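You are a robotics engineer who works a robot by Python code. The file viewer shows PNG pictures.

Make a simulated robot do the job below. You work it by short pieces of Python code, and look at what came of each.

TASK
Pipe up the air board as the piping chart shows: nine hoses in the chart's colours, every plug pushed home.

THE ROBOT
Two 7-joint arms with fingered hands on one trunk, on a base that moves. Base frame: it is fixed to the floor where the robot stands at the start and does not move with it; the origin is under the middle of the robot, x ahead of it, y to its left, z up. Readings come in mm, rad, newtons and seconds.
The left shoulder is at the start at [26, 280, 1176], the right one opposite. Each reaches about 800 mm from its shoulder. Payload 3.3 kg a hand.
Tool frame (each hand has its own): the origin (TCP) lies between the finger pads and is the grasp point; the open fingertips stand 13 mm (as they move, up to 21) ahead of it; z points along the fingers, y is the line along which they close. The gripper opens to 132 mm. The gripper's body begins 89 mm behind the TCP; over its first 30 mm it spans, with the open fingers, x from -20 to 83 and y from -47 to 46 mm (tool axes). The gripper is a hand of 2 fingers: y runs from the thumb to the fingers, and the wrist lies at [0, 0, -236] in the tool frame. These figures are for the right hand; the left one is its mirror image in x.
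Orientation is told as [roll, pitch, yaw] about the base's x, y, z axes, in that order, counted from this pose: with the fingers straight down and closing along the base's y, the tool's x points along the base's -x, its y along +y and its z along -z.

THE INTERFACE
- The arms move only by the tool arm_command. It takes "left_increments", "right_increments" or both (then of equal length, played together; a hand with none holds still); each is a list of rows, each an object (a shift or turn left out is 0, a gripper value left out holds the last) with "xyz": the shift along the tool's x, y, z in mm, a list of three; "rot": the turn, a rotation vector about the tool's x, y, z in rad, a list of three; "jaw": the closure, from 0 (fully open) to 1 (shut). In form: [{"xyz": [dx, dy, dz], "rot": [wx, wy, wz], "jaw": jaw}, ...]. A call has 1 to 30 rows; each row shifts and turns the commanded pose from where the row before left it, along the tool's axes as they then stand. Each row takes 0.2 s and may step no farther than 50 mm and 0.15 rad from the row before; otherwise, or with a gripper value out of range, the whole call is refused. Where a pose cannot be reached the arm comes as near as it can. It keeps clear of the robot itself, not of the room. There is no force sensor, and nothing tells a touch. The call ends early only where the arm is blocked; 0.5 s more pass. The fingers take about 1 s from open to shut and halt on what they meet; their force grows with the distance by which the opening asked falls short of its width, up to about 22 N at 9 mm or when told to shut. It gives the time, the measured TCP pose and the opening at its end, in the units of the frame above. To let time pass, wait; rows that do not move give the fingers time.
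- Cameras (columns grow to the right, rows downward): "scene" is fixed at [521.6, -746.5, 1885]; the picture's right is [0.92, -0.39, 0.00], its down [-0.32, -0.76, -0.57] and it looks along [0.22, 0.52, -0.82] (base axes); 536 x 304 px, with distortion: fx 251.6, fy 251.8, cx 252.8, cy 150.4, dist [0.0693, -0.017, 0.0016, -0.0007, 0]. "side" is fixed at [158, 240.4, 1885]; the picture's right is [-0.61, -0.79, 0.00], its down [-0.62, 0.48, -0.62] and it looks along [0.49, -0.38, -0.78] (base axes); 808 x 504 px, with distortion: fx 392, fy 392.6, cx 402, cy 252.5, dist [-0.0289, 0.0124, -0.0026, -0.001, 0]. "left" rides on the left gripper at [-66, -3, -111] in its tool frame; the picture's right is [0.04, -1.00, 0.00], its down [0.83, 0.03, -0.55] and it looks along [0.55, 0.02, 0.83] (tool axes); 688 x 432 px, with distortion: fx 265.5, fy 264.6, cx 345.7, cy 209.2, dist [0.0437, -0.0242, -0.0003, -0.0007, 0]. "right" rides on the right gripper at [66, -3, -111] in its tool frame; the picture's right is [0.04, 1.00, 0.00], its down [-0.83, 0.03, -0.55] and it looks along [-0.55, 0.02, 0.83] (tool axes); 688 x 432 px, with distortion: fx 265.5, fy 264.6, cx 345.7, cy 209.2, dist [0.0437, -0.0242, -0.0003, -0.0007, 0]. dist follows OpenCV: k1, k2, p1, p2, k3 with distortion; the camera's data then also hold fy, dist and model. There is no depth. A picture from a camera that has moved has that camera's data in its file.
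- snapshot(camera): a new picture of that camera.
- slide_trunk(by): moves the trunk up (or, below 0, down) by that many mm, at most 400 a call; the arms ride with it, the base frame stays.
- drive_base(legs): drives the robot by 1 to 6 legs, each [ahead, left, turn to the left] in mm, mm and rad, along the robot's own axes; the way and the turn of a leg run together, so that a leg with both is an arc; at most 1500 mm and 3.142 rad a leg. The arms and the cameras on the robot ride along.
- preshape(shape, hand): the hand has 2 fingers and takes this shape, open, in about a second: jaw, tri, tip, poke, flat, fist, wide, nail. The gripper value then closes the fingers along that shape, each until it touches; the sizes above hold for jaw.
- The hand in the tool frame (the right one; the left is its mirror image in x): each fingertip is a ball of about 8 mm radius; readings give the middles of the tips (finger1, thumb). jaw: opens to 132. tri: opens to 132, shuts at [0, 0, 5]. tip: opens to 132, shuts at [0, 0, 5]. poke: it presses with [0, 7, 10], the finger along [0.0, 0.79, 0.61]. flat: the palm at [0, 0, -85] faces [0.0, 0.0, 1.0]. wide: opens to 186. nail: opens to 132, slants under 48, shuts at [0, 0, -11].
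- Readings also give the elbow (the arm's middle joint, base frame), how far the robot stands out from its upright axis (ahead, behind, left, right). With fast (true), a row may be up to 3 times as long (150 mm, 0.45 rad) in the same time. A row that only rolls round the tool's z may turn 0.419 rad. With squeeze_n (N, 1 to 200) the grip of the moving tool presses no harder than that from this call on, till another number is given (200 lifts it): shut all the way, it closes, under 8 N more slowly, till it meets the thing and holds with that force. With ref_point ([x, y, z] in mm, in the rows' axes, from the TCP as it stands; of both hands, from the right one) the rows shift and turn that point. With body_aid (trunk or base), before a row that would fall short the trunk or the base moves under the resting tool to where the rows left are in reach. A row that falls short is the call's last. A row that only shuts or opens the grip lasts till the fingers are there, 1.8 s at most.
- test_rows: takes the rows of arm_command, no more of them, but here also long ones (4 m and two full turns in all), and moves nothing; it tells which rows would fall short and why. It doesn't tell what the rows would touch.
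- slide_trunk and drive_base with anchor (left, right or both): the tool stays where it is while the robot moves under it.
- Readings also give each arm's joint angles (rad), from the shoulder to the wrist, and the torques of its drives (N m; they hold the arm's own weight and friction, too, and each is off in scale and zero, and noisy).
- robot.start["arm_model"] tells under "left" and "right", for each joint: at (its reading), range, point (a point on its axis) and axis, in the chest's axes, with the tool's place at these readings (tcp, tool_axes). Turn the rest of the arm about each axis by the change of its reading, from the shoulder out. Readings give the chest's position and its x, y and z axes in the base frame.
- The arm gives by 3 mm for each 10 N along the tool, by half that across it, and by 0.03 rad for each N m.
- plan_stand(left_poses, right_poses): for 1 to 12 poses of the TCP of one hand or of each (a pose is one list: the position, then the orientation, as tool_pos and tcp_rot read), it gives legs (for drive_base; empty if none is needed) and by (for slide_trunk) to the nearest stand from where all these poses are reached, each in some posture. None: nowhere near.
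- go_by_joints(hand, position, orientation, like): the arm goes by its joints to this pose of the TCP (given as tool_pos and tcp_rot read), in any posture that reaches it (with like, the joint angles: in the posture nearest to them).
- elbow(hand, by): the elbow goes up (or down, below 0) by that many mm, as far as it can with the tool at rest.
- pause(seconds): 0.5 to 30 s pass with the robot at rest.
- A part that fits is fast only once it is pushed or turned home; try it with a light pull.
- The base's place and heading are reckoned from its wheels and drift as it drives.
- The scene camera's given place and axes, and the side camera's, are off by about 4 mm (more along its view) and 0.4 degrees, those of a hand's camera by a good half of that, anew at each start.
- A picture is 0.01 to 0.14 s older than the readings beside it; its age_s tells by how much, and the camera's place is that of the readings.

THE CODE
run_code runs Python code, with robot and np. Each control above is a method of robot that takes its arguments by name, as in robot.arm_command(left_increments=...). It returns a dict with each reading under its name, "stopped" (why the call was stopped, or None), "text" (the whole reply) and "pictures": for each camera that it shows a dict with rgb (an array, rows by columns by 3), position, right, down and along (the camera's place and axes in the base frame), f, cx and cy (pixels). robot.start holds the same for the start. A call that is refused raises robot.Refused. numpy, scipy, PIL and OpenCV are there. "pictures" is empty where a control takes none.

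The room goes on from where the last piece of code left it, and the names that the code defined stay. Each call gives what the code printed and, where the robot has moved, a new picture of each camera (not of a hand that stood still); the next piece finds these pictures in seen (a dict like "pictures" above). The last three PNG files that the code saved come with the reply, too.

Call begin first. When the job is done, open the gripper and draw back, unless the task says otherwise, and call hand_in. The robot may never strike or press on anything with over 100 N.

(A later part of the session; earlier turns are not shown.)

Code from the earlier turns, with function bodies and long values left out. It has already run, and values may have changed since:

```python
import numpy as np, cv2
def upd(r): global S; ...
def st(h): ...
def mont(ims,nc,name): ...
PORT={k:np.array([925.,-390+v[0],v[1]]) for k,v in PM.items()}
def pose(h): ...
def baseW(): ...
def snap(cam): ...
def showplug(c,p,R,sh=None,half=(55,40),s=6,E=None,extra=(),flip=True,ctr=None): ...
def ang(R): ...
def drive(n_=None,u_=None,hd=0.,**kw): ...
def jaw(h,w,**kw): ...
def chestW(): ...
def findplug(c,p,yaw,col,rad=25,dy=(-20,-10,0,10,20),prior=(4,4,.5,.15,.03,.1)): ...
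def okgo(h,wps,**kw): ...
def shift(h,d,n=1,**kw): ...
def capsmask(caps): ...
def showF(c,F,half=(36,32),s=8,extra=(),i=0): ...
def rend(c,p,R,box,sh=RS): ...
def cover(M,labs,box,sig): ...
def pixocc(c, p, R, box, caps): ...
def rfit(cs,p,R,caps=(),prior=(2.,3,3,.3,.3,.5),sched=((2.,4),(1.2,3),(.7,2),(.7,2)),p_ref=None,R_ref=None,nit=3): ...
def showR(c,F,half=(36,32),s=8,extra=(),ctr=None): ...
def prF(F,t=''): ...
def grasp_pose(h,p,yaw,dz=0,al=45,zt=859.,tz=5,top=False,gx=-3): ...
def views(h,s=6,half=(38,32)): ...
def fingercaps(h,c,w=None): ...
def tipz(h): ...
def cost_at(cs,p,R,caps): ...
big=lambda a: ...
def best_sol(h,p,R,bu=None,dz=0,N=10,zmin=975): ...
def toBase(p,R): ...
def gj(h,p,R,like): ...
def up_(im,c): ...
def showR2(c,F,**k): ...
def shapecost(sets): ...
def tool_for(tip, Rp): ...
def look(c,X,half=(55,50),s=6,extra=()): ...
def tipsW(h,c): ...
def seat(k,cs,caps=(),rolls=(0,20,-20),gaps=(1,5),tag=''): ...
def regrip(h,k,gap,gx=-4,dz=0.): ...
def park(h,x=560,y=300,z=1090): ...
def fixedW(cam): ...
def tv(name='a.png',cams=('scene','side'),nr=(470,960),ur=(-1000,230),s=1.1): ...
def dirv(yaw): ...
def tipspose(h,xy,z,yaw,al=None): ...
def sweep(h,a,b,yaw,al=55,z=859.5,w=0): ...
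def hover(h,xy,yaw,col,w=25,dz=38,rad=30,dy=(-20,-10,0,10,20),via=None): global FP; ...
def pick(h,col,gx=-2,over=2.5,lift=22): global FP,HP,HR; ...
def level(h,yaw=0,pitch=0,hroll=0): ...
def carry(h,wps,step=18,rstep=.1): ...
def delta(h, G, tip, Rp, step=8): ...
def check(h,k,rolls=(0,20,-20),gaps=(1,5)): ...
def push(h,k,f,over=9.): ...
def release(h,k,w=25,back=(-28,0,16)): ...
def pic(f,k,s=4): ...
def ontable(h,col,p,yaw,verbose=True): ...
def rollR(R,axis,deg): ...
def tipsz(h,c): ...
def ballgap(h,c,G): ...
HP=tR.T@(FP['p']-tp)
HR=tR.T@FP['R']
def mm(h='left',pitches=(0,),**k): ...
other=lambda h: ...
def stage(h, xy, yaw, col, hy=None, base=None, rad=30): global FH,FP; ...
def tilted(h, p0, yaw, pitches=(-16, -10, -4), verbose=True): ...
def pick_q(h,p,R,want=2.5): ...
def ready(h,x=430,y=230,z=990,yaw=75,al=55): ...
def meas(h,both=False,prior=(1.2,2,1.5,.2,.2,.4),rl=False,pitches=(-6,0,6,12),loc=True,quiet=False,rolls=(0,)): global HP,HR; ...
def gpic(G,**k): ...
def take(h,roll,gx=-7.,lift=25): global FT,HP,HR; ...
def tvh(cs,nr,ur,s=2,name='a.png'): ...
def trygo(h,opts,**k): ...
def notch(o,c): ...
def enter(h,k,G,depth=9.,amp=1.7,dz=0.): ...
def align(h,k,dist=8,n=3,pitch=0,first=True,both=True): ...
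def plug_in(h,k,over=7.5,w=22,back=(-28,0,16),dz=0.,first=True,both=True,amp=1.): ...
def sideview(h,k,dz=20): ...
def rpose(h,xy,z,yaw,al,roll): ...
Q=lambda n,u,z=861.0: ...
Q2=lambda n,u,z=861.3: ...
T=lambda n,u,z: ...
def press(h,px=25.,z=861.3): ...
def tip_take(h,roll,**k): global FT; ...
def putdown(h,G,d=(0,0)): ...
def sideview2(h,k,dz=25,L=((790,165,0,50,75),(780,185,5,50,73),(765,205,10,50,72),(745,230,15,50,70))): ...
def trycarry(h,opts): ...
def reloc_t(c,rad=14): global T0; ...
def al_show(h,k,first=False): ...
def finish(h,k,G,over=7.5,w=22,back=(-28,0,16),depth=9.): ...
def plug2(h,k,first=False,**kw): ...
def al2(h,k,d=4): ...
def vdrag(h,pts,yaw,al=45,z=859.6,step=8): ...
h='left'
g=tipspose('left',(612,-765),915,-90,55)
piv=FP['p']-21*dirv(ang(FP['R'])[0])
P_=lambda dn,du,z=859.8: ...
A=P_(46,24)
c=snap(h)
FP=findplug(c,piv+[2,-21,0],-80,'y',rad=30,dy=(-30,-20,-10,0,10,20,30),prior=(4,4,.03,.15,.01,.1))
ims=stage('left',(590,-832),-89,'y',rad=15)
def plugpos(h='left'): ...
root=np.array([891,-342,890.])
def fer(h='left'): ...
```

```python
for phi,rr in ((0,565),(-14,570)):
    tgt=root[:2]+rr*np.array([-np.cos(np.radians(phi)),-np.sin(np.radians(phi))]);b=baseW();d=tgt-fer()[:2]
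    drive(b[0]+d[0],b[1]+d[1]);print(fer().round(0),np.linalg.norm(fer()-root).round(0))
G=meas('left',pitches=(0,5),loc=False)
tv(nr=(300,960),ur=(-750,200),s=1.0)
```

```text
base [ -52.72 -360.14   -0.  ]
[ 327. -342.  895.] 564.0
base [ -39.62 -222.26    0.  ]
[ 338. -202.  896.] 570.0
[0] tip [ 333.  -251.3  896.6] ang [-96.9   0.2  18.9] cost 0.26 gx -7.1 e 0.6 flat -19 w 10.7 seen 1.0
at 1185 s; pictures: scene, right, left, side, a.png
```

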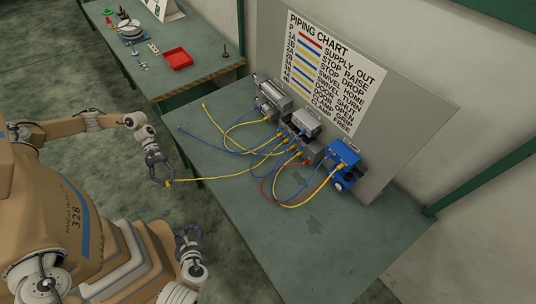

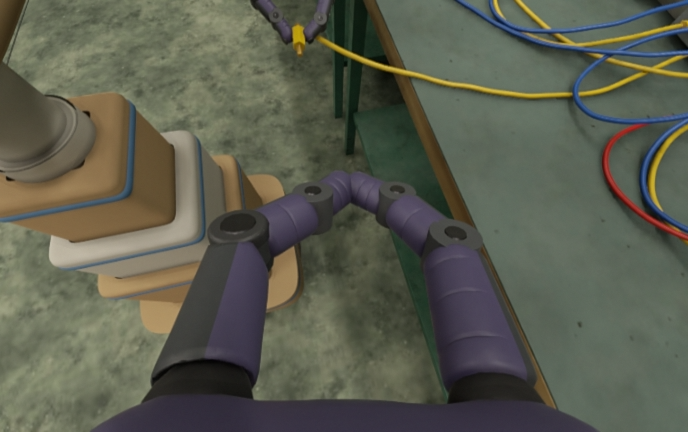

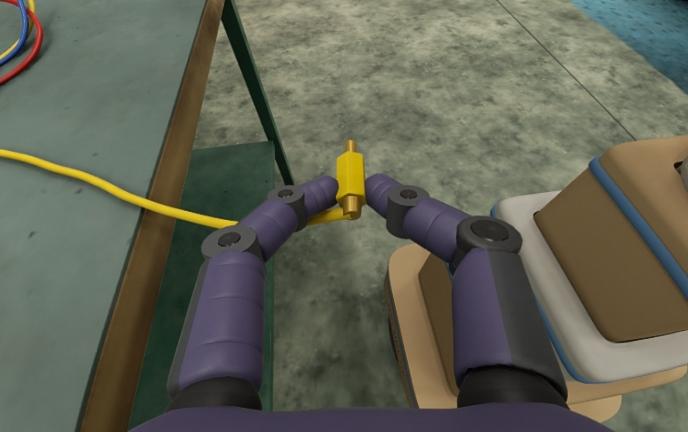

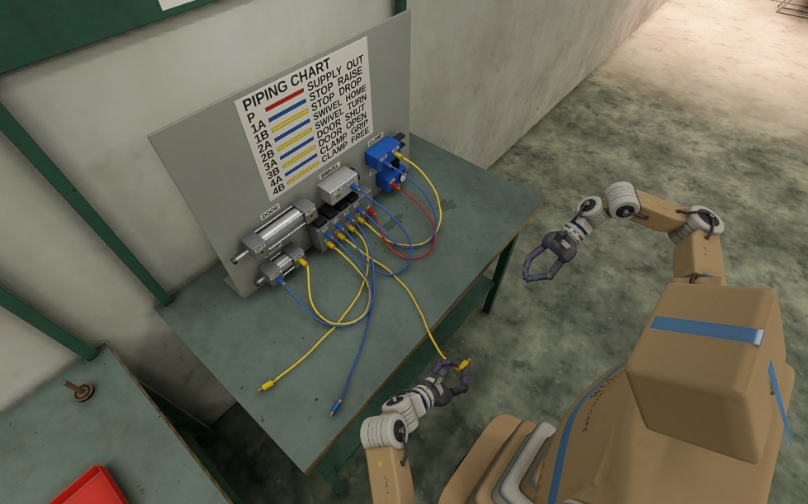

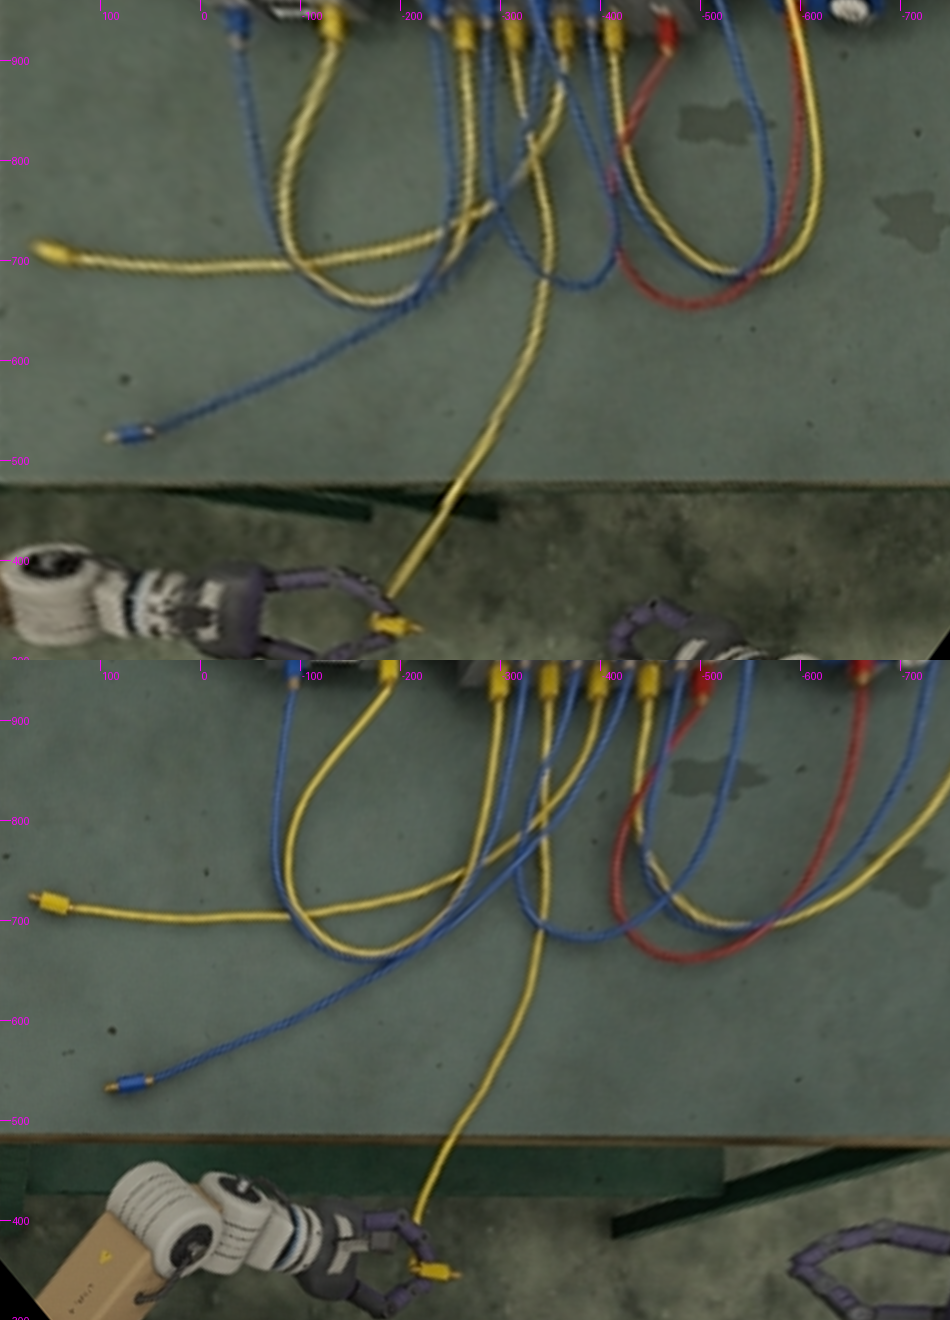

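```python
trycarry('left',[[(395,-250,965,-85)],[(405,-250,955,-85)]])
r=robot.slide_trunk(by=110); upd(r); print(r['stopped'],chestW()[0],fer().round(0))
drive(-40,-430,anchor='left');st('left')
drive(90,-470);print(fer().round(0))
drive(205,-520);print(fer().round(0))
G=meas('left',pitches=(0,5),loc=False)
```

```text
left p [ 394.7 -238.5  966.5] yaw -84.6 alpha 65.3 roll 0.1 w 10.8 q [ 0.98  0.45 -0.84  1.63 -1.02  0.08  2.5 ] elb [ 212.  156. 1041.]
None [ -34.16 -224.74 1291.03] [ 392. -227. 1074.]
base [ -38.3  -426.93   -0.01]
left p [ 395.6 -238.6 1077.4] yaw -84.6 alpha 65.1 roll 0.1 w 10.8 q [ 0.87  0.8  -0.52  1.42 -1.41  0.45  2.12] elb [ 157.   35. 1173.]
base [  87.34 -468.33   -0.  ]
[ 523. -270. 1074.]
base [ 205.35 -524.83    0.01]
[ 640. -318. 1075.]
[0] tip [ 644.2 -367.1 1074.3] ang [-85.3   0.3  20.4] cost 0.32 gx -7.2 e 0.8 flat -20 w 10.8 seen 0.9
at 1201 s; pictures: scene, right, left, side
```

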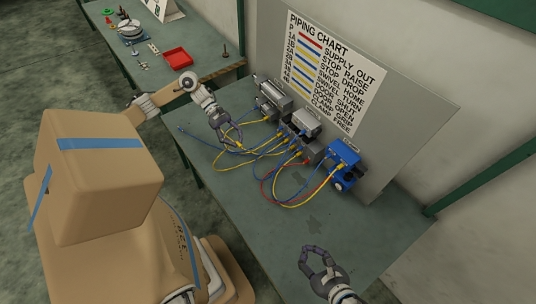

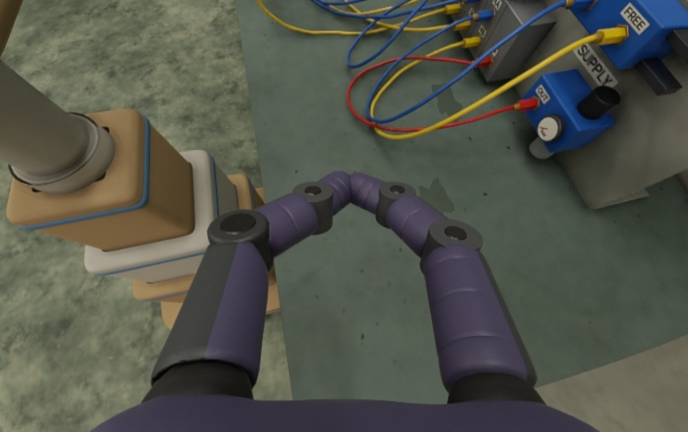

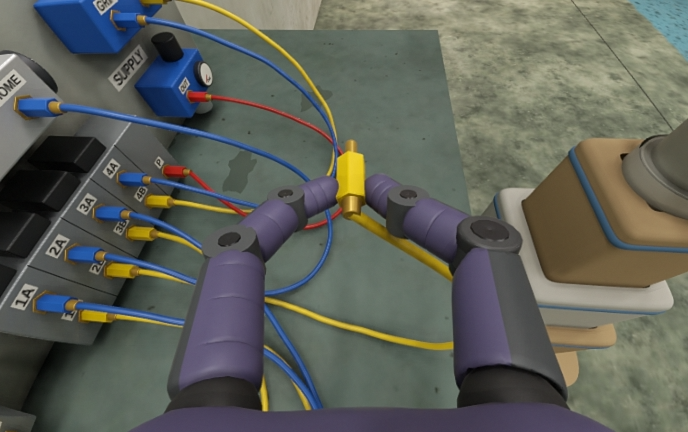

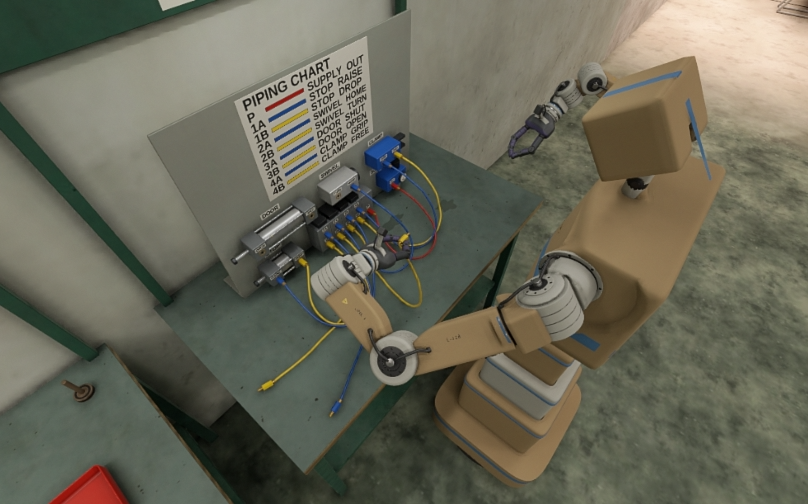

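```python
drive(250,-570)
trycarry('left',[[(740,-375,1078,-62),(805,-370,1072,-32),(845,-370,1064,0)],[(750,-375,1075,-70),(820,-372,1072,-35),(850,-370,1062,0)]])
sideview('left','TURN',dz=45)
G=meas('left',rl=True,pitches=(0,5)); mont([gpic(G)],1,'a.png')
```

```text
base [ 251.71 -569.02    0.  ]
left p [ 832.9 -369.1 1067.9] yaw 1.4 alpha 64.9 roll 0.2 w 9.9 q [ 0.73  0.52 -1.    1.89  0.34 -1.25  2.34] elb [ 456. -173. 1103.]
right p [ 796.4 -564.  1092.4] yaw 62.0 alpha 74.8 roll -0.0 w 50.4 q [ 0.84  0.36 -0.72  1.5  -0.72 -0.12  2.42] elb [ 488. -943. 1123.]
pnp left 6 d [ 0.7 -7.3 -1.  -0.9  0.4 -7.8] rms 0.05
[6] tip [ 873.8 -375.1 1065.6] ang [ 0.2 -1.3 24.1] cost 0.32 gx -6.3 e -0.7 flat -24 w 9.8 seen 1.0
at 1213 s; pictures: scene, right, left, side, a.png
```

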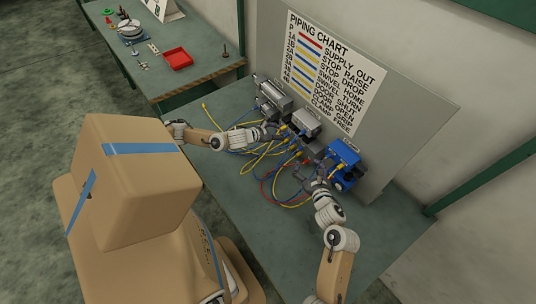

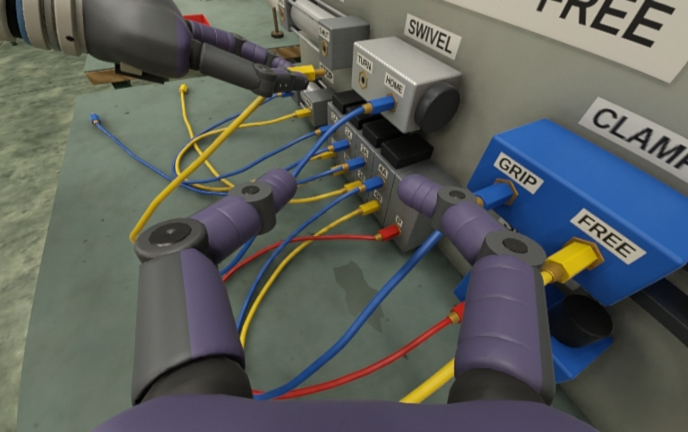

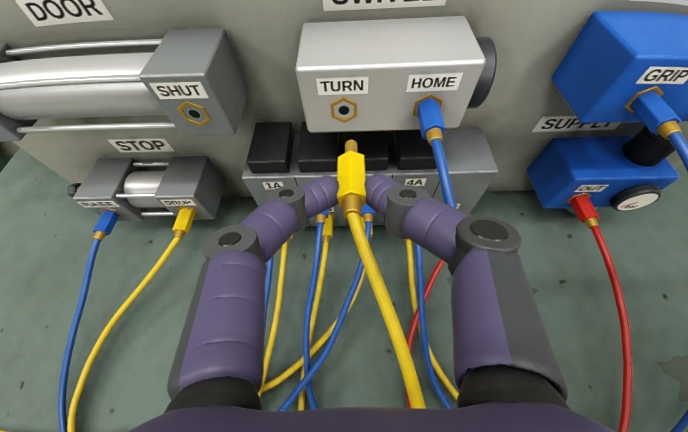

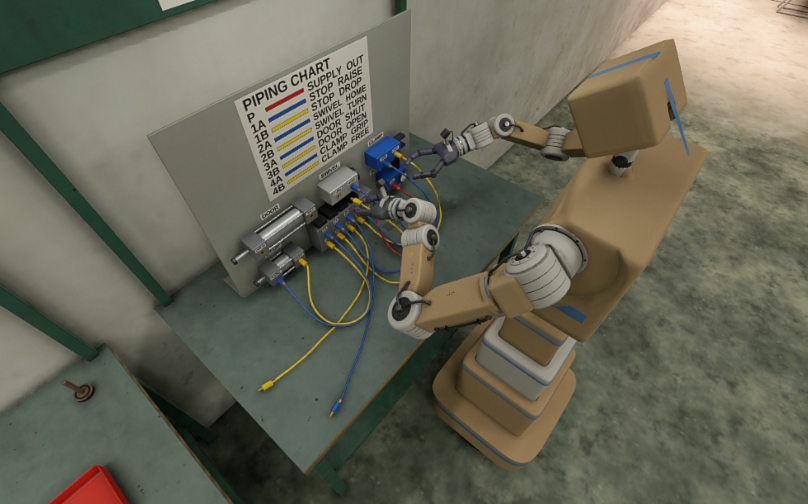

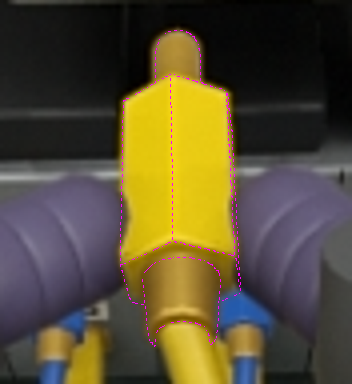

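```python
G=al2('left','TURN');st('left')
```

```text
[6] tip [ 874.2 -375.1 1065.1] ang [ 0.2 -1.5 24.6] cost 0.33 gx -6.7 e -0.2 flat -25 w 9.8 seen 1.0
[5] tip [ 914.6 -373.2 1045.8] ang [-0.1 -1.8 24.5] cost 0.33 gx -6.5 e -0.4 flat -25 w 9.8 seen 1.0
[5] tip [ 914.6 -373.2 1045.8] ang [-0.1 -1.8 24.7] cost 0.34 gx -6.5 e -0.4 flat -25 w 9.8 seen 1.0
[5] tip [ 920.8 -370.3 1045.5] ang [-0.1 -0.  24.5] cost 0.33 gx -6.5 e -0.3 flat -24 w 9.8 seen 1.0
[['SHUT', 'shut', 'TURN', 'turn', 'home'], ['turn', 'home', 'grip', 'free', 'p']]
left p [ 880.8 -369.  1046.4] yaw 1.1 alpha 66.8 roll 0.4 w 9.8 q [ 0.74  0.44 -0.95  1.65  0.27 -1.05  2.35] elb [ 461. -196. 1101.]
at 1216 s; pictures: scene, left, side, a.png
```

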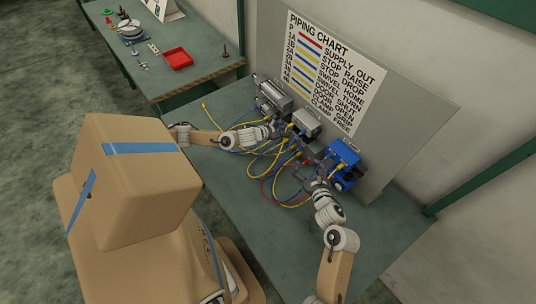

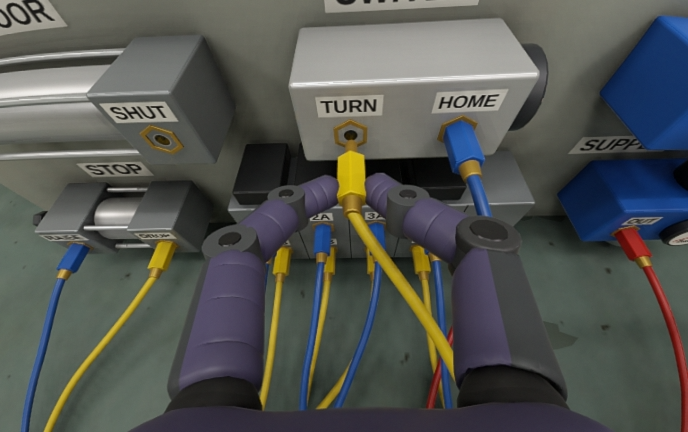

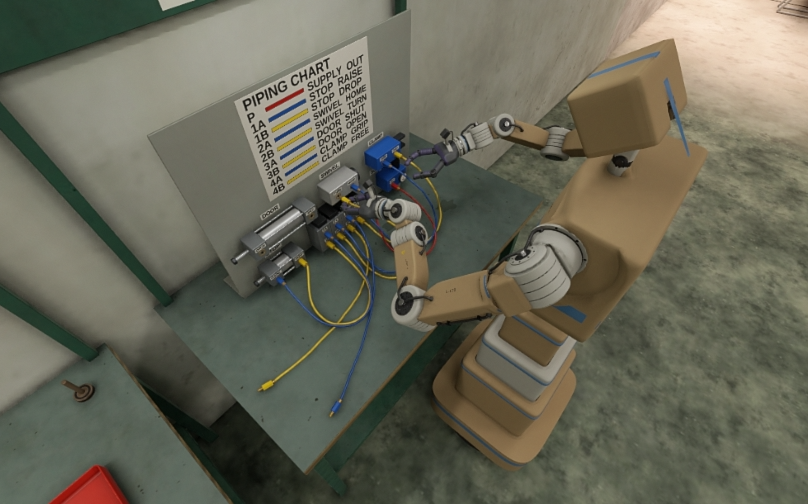

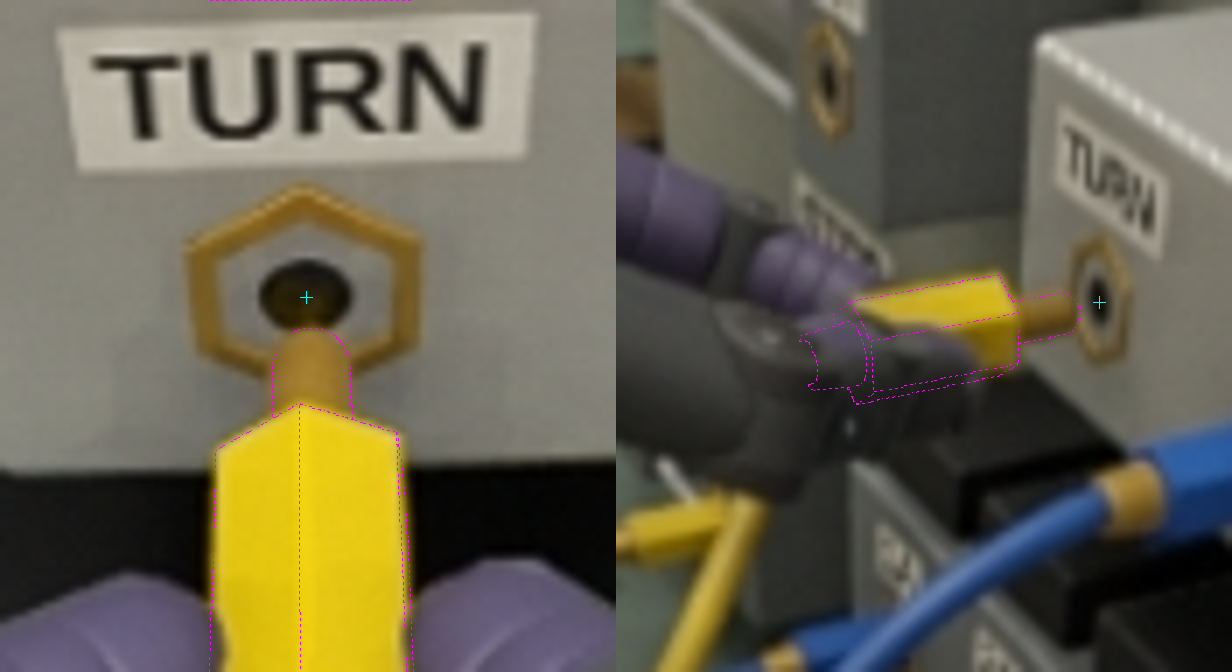

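```python
G['tip']=G['tip']+[-.4,0,.4]
finish('left','TURN',G)
```

```text
[5] TURN gap 7.6 off [0.1 0. ] ang [-0.6  0.9 25.3] cost 0.25
    tips-port [-26.8   0.1  -0.8] w 9.9
[5] TURN gap 0.2 off [0.3 0. ] ang [-0.7 -0.7 25. ] cost 0.37
    tips-port [-17.9  -0.2  -0.3] w 10.9
[5] TURN gap 0.2 off [ 0.2 -0. ] ang [-0.2 -0.4 24.6] cost 0.31
    tips-port [-43.1   1.6  16.4] w 22.8
left p [ 877.6 -369.2 1064.2] yaw 0.9 alpha 66.6 roll 0.3 w 22.8 q [ 0.74  0.45 -0.91  1.7   0.23 -1.1   2.35] elb [ 464. -193. 1100.]
at 1222 s; pictures: scene, left, side, a.png
```

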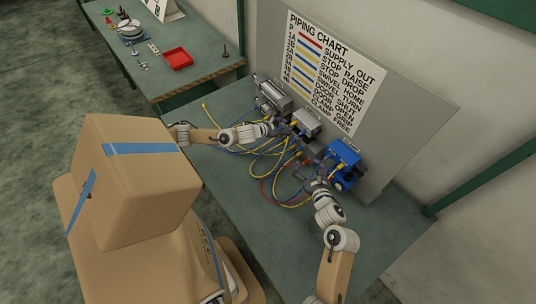

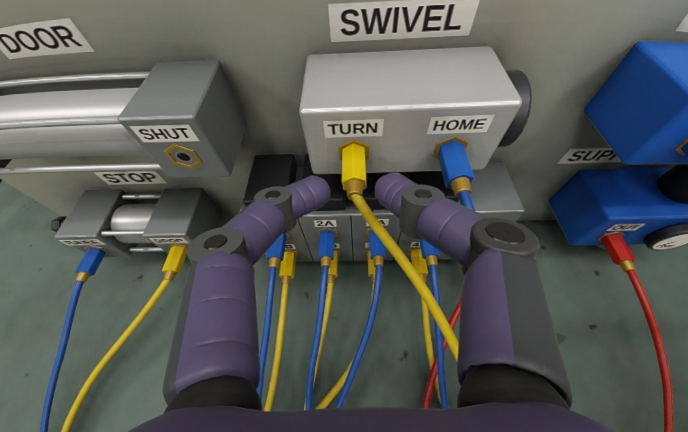

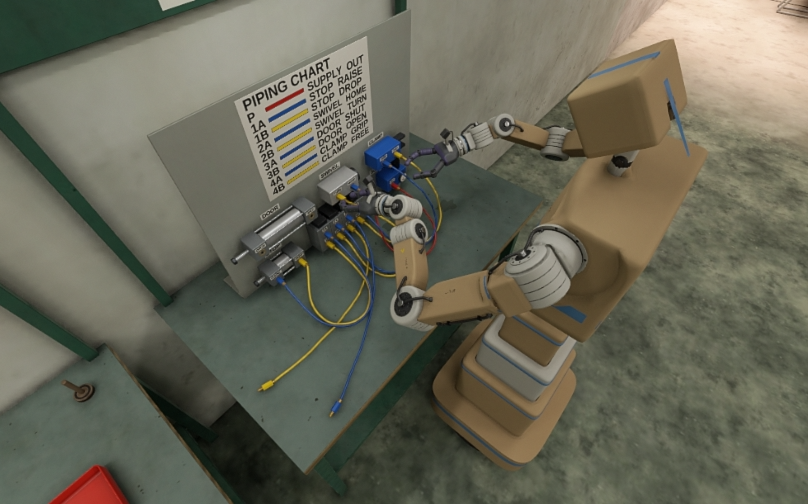

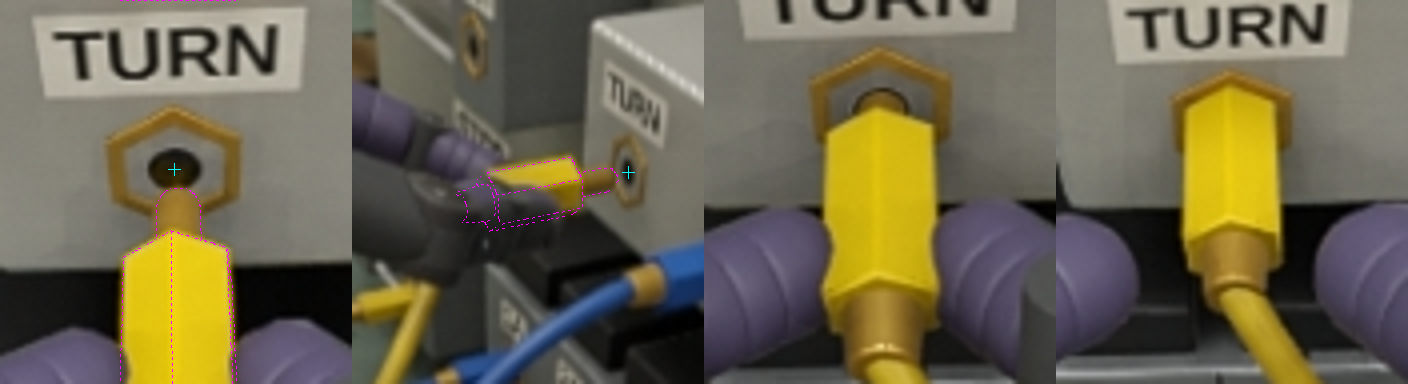

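```python
shift('left',[-25,0,45],2)
c=snap('right');im=look(c,PORT['TURN']-[15,0,0],half=(50,35),s=8);mont([im],1,'b.png')
shift('right',[-20,-20,40],2)
ready('right',380,270,1130); ready('left',380,280,1130)
drive(180,70); COL='b'
r=robot.slide_trunk(by=-110); upd(r); print(r['stopped'],chestW()[0])
cl,cr=snap('left'),snap('right')
tvh([cl,cr],(470,800),(-250,240),s=2)
```

```text
right p [ 631.4 -842.4 1130.5] yaw 75.1 alpha 55.5 roll -0.0 w 50.5 q [ 0.81  1.22 -0.43  1.9  -1.25  0.52  2.57] elb [  361. -1131.  1232.]
left p [ 627.2 -291.5 1127.4] yaw -74.9 alpha 55.1 roll -0.4 w 23.2 q [ 0.7   1.22 -0.28  1.89 -1.33  0.53  2.52] elb [ 357.  -29. 1223.]
base [170.14  73.11   0.01]
None [ 180.47   72.33 1180.53]
at 1236 s; pictures: scene, right, left, side, b.png, a.png
```

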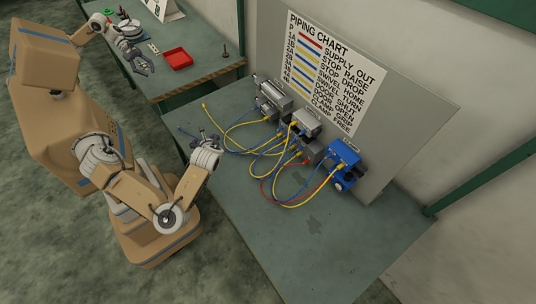

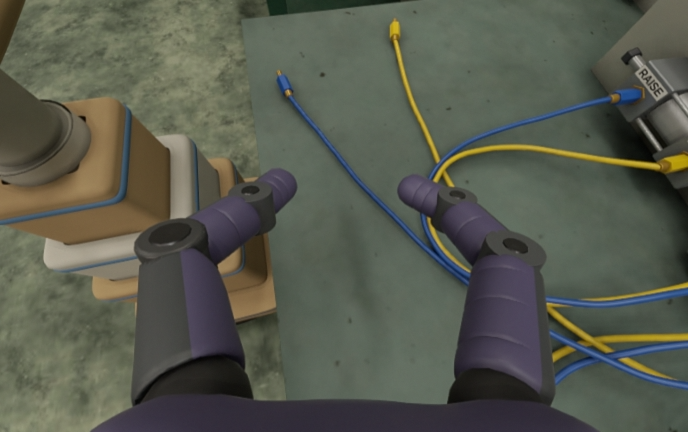

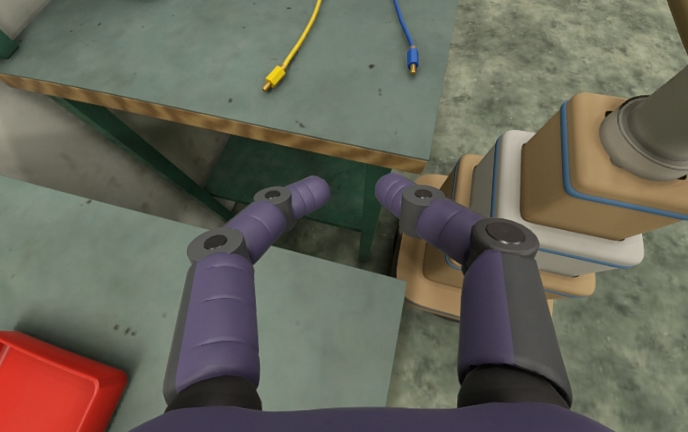

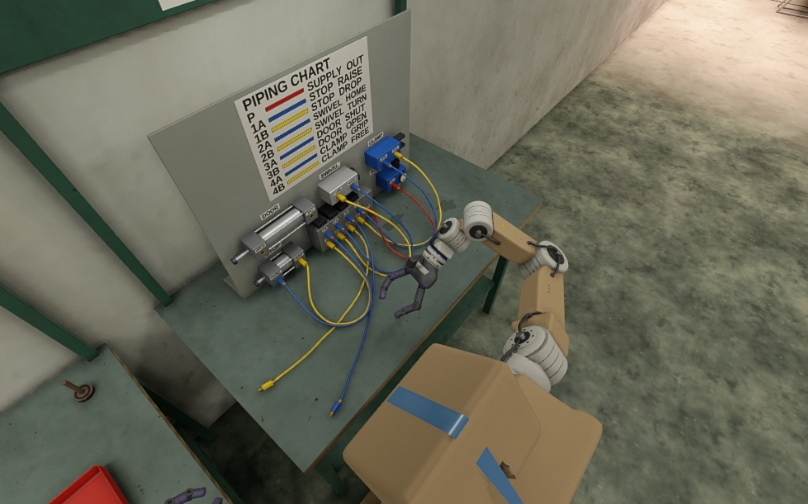

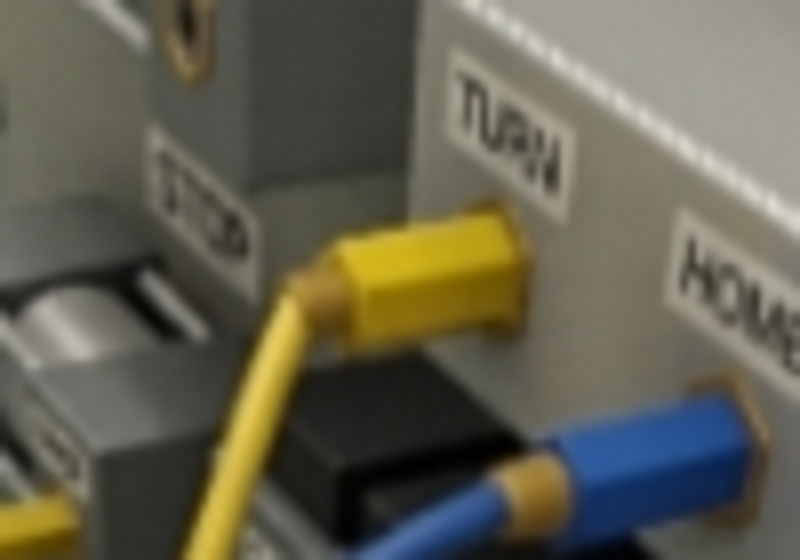

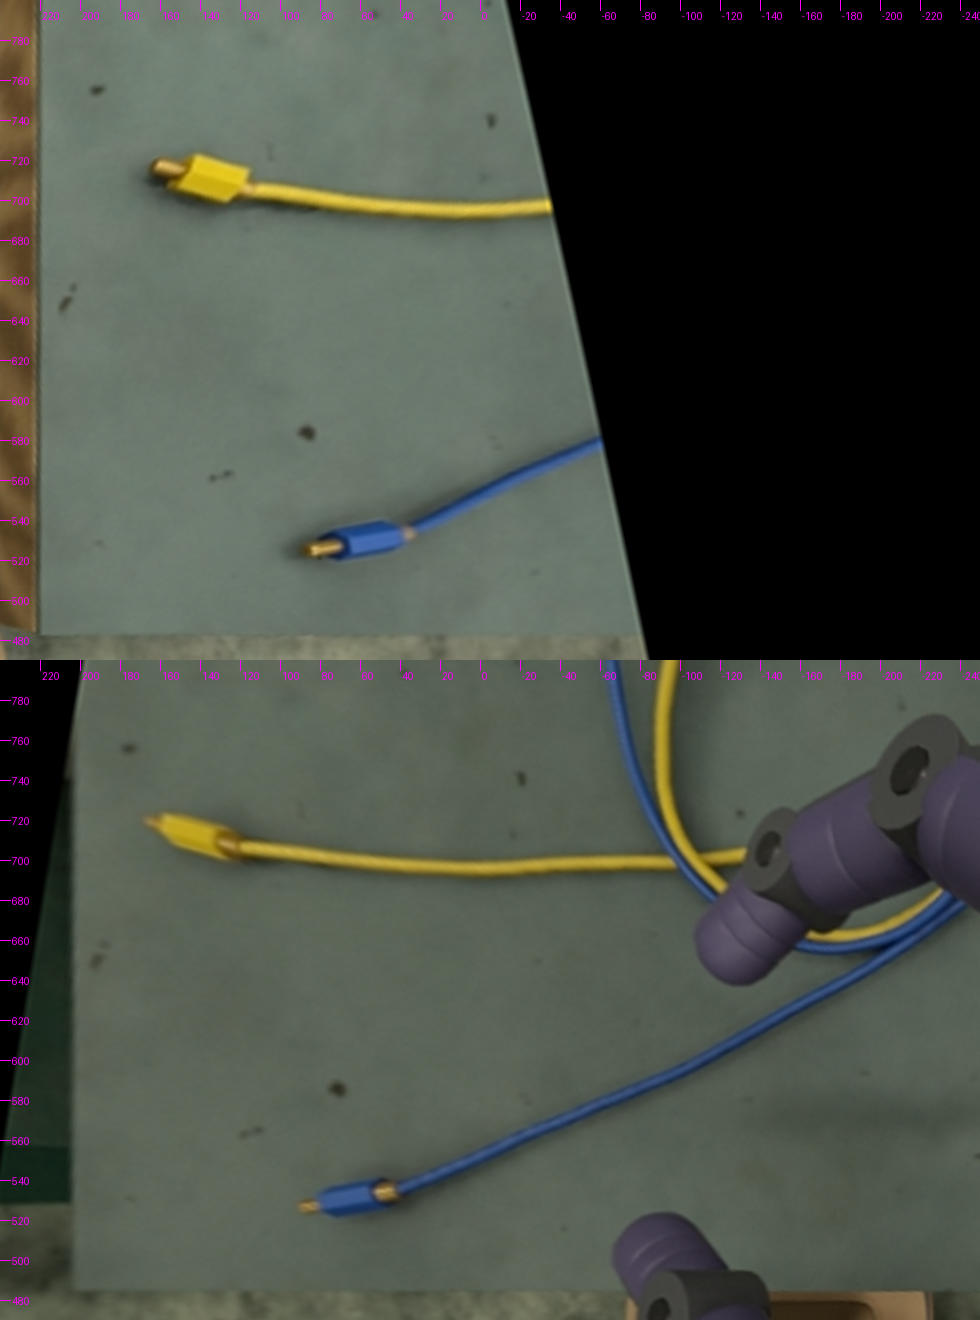

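```python
ims=stage('right',(531,60),100,'b',rad=15); mont(ims,2,'b.png')
G=tip_take('right',12)
```

```text
plug sc 0.94 [531.1  60.4 857. ] [100.7  -1.2  -4.2] med 0.14 inl 66/84
plug sc 0.97 [529.4  61.8 857. ] [100.9  -1.3  -3.5] med 0.22 inl 63/83
right p [533.3  33.9 903.4] yaw 99.9 alpha 51.8 roll 0.0 w 22.3 q [ 1.04  0.58 -1.    1.72 -1.19  0.18  2.4 ] elb [ 421. -349. 1060.]
left p [518.3 118.4 898.3] yaw -79.3 alpha 49.9 roll 0.1 w 0.0 q [ 0.8   0.61 -0.82  2.09 -1.18 -0.24  2.77] elb [ 373.  498. 1016.]
notch x 352.5 off -0.7
helper tips [527.9  86.7 862.1] want [524.7  86.3] dtorque [-1.37 -0.67 -0.45]
tilted [530.8  59.1 860.8] [ 99.8 -17.2  -3.1] cost 0.11 slide z 3.0
tilted [530.1  60.5 860.9] [ 99.4 -17.4  -3.3] cost 0.09 slide z 1.7
tips-target [ 1.3 -0.3  0.5]
[0] tip [525.2  88.9 874.5] ang [102.3 -13.8  -6.7] cost 0.15 gx -9.5 e 3.1 flat 19 w 11.0 seen 1.0
[0] tip [526.   86.9 876.8] ang [102.8 -15.7  -8.5] cost 0.16 gx -6.9 e 0.2 flat 21 w 11.0 seen 1.0
at 1254 s; pictures: scene, right, left, side, b.png, a.png
```

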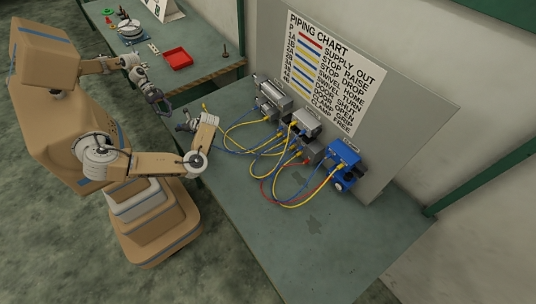

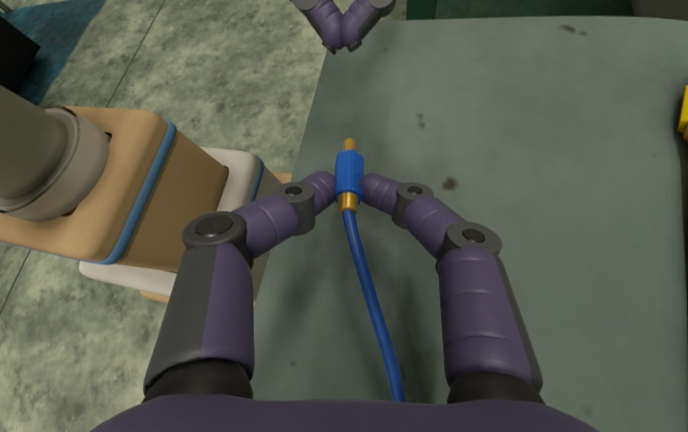

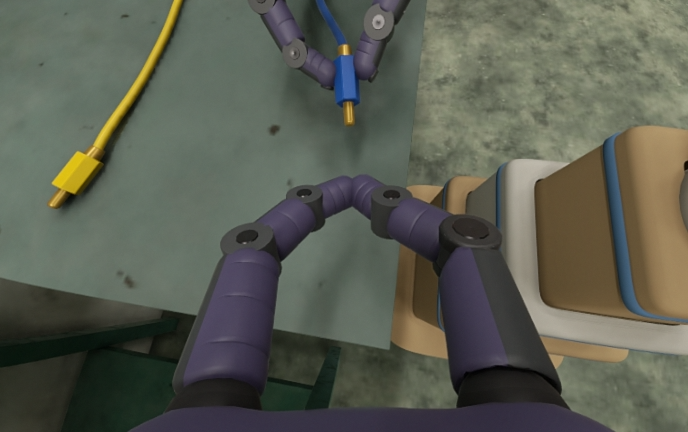

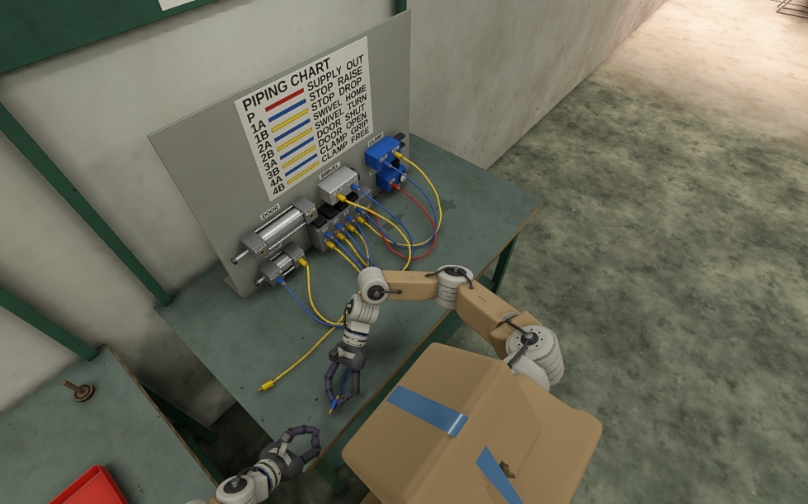

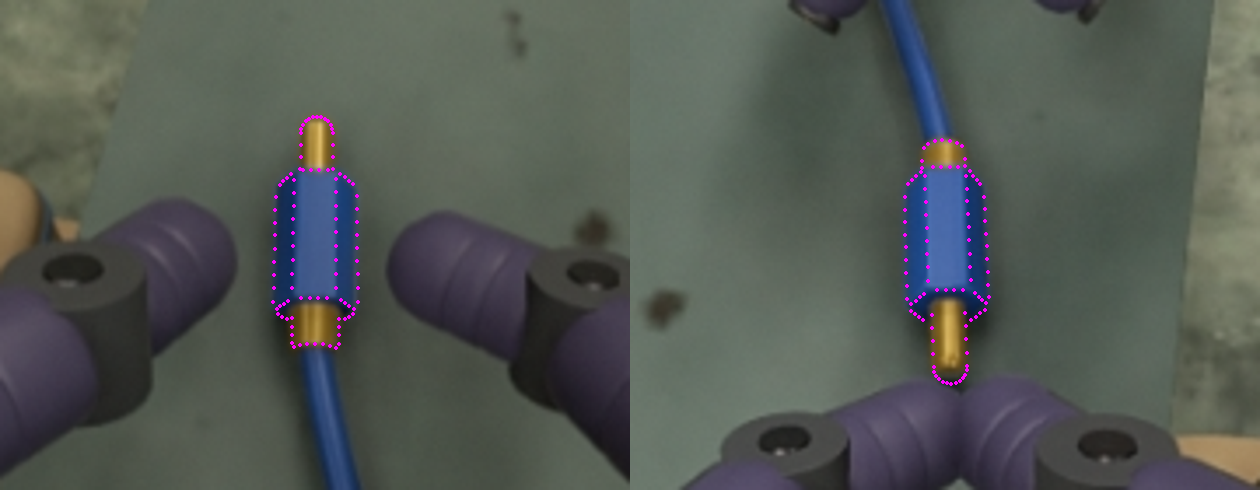

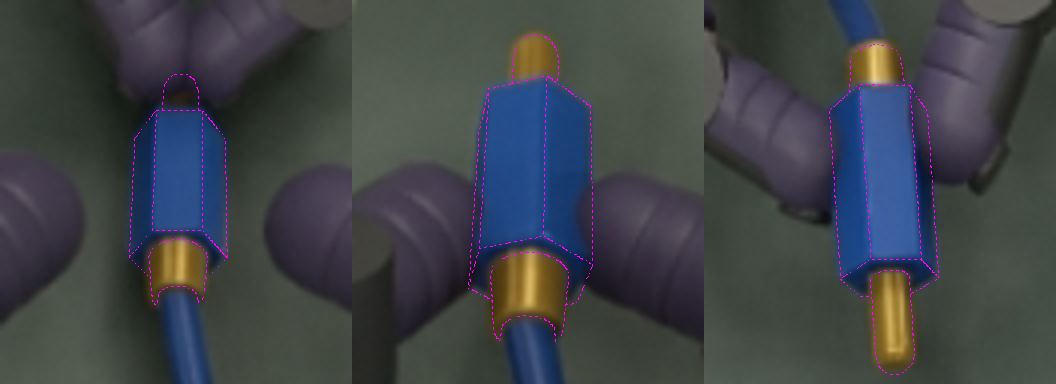

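```python
ready('left',390,270,1015)
trycarry('right',[[(552,25,925,92),(600,-10,972,80)],[(560,25,920,92),(620,-10,965,82)]])
r=robot.slide_trunk(by=110); upd(r); print(r['stopped'],chestW()[0])
drive(200,-60)
trycarry('right',[[(680,-220,1082,68)],[(690,-220,1078,72)]])
drive(238,-60)
G=meas('right',pitches=(0,5),loc=False)
trycarry('right',[[(800,-255,1075,32),(845,-260,1064,0)],[(820,-255,1072,35),(850,-260,1062,0)]])
sideview('right','SHUT',dz=25)
G=meas('right',rl=True,pitches=(0,5)); mont([gpic(G)],1,'a.png')
```

```text
left p [ 562.4  341.9 1017.1] yaw -75.3 alpha 55.3 roll -0.2 w 0.0 q [ 0.9   1.2  -0.51  1.86 -1.26  0.52  2.54] elb [ 293.  611. 1124.]
right p [596.6 -20.5 974.3] yaw 80.5 alpha 68.2 roll 0.0 w 11.0 q [ 0.86  0.83 -0.77  1.83 -0.91  0.28  2.54] elb [ 363. -413. 1053.]
None [ 176.77   74.   1289.63]
base [202.38 -63.59  -0.01]
right p [ 674.6 -231.6 1084.5] yaw 68.8 alpha 68.2 roll 0.1 w 10.5 q [ 0.72  0.82 -0.48  1.69 -1.04  0.24  2.46] elb [ 367. -555. 1146.]
base [234.98 -57.97   0.01]
[0] tip [ 726.3 -188.  1082.2] ang [ 68.5   1.3 -20.3] cost 0.20 gx -7.7 e 0.9 flat 20 w 10.5 seen 1.0
right p [ 833.  -259.6 1066. ] yaw 0.9 alpha 66.8 roll -0.3 w 10.5 q [ 0.67  0.49 -0.88  1.85  0.28 -1.14  2.29] elb [ 430. -463. 1090.]
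left p [ 796.4  -65.5 1073.2] yaw -62.0 alpha 74.7 roll 0.1 w 49.2 q [ 0.85  0.3  -0.7   1.35 -0.74 -0.07  2.33] elb [ 473.  284. 1118.]
pnp right 7 d [ 3.  -4.3  0.7 -1.1 -0.3  1.1] rms 0.08
[7] tip [ 878.8 -265.6 1065.1] ang [  0.1   3.9 -21. ] cost 0.19 gx -9.5 e 3.0 flat 21 w 10.5 seen 1.0
at 1273 s; pictures: scene, right, left, side, a.png
```

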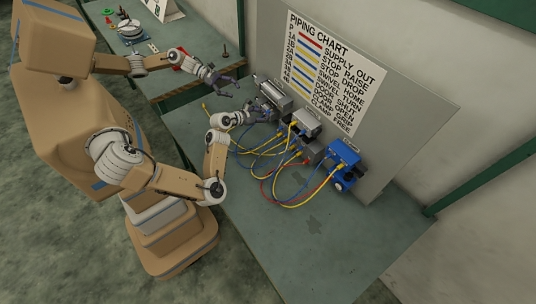

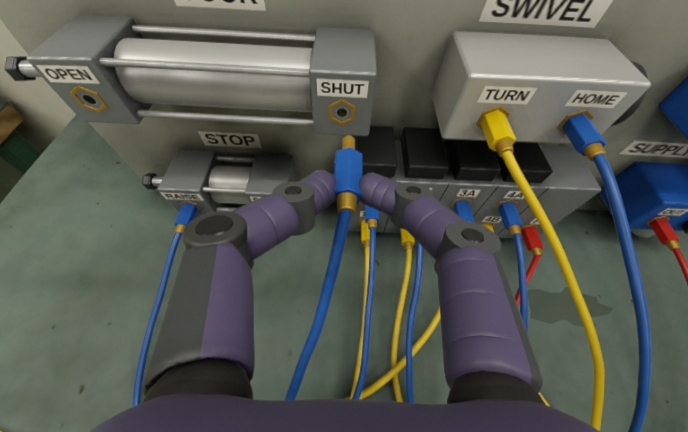

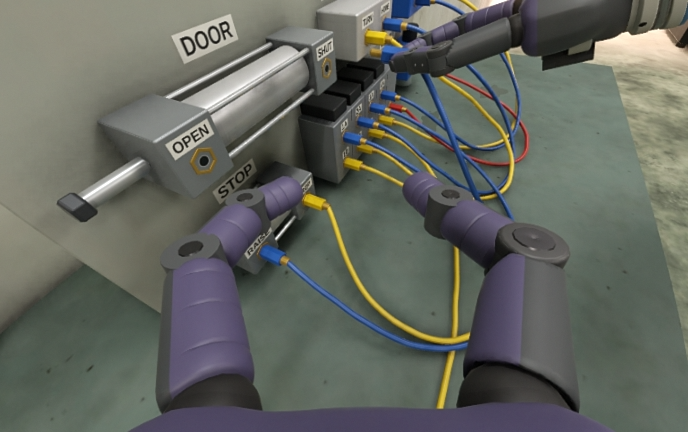

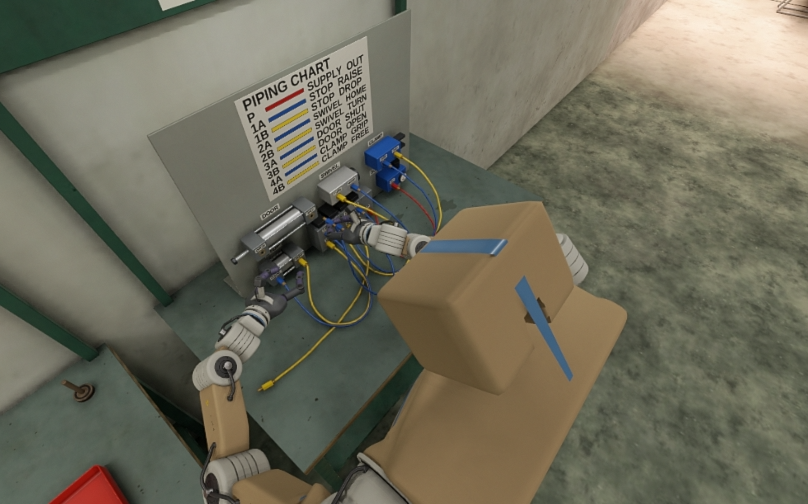

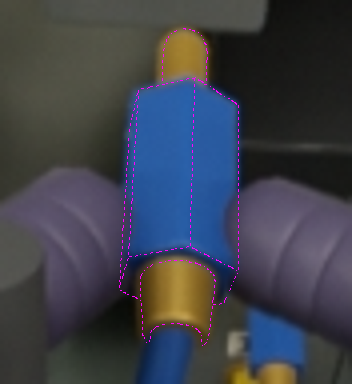

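```python
G=al2('right','SHUT');st('right')
```

```text
[7] tip [ 876.1 -265.6 1067. ] ang [ -0.    1.8 -24. ] cost 0.28 gx -6.9 e -0.4 flat 24 w 10.5 seen 1.0
[6] tip [ 913.  -258.1 1043.9] ang [  0.1   0.  -24.9] cost 0.22 gx -6.8 e -0.5 flat 25 w 10.5 seen 1.0
[6] tip [ 913.  -258.1 1043.9] ang [  0.1  -0.  -25.2] cost 0.23 gx -6.8 e -0.6 flat 25 w 10.5 seen 1.0
[5] tip [ 921.1 -259.8 1046.5] ang [  0.3   0.  -23.2] cost 0.26 gx -6.8 e -0.6 flat 23 w 10.5 seen 1.0
[['OPEN', 'shut', 'turn', '3a', '4a'], ['OPEN', 'open']]
right p [ 881.9 -259.7 1047.5] yaw 0.7 alpha 65.3 roll -0.1 w 10.5 q [ 0.72  0.38 -0.81  1.6   0.14 -1.03  2.32] elb [ 448. -432. 1092.]
at 1276 s; pictures: scene, right, side, a.png
```

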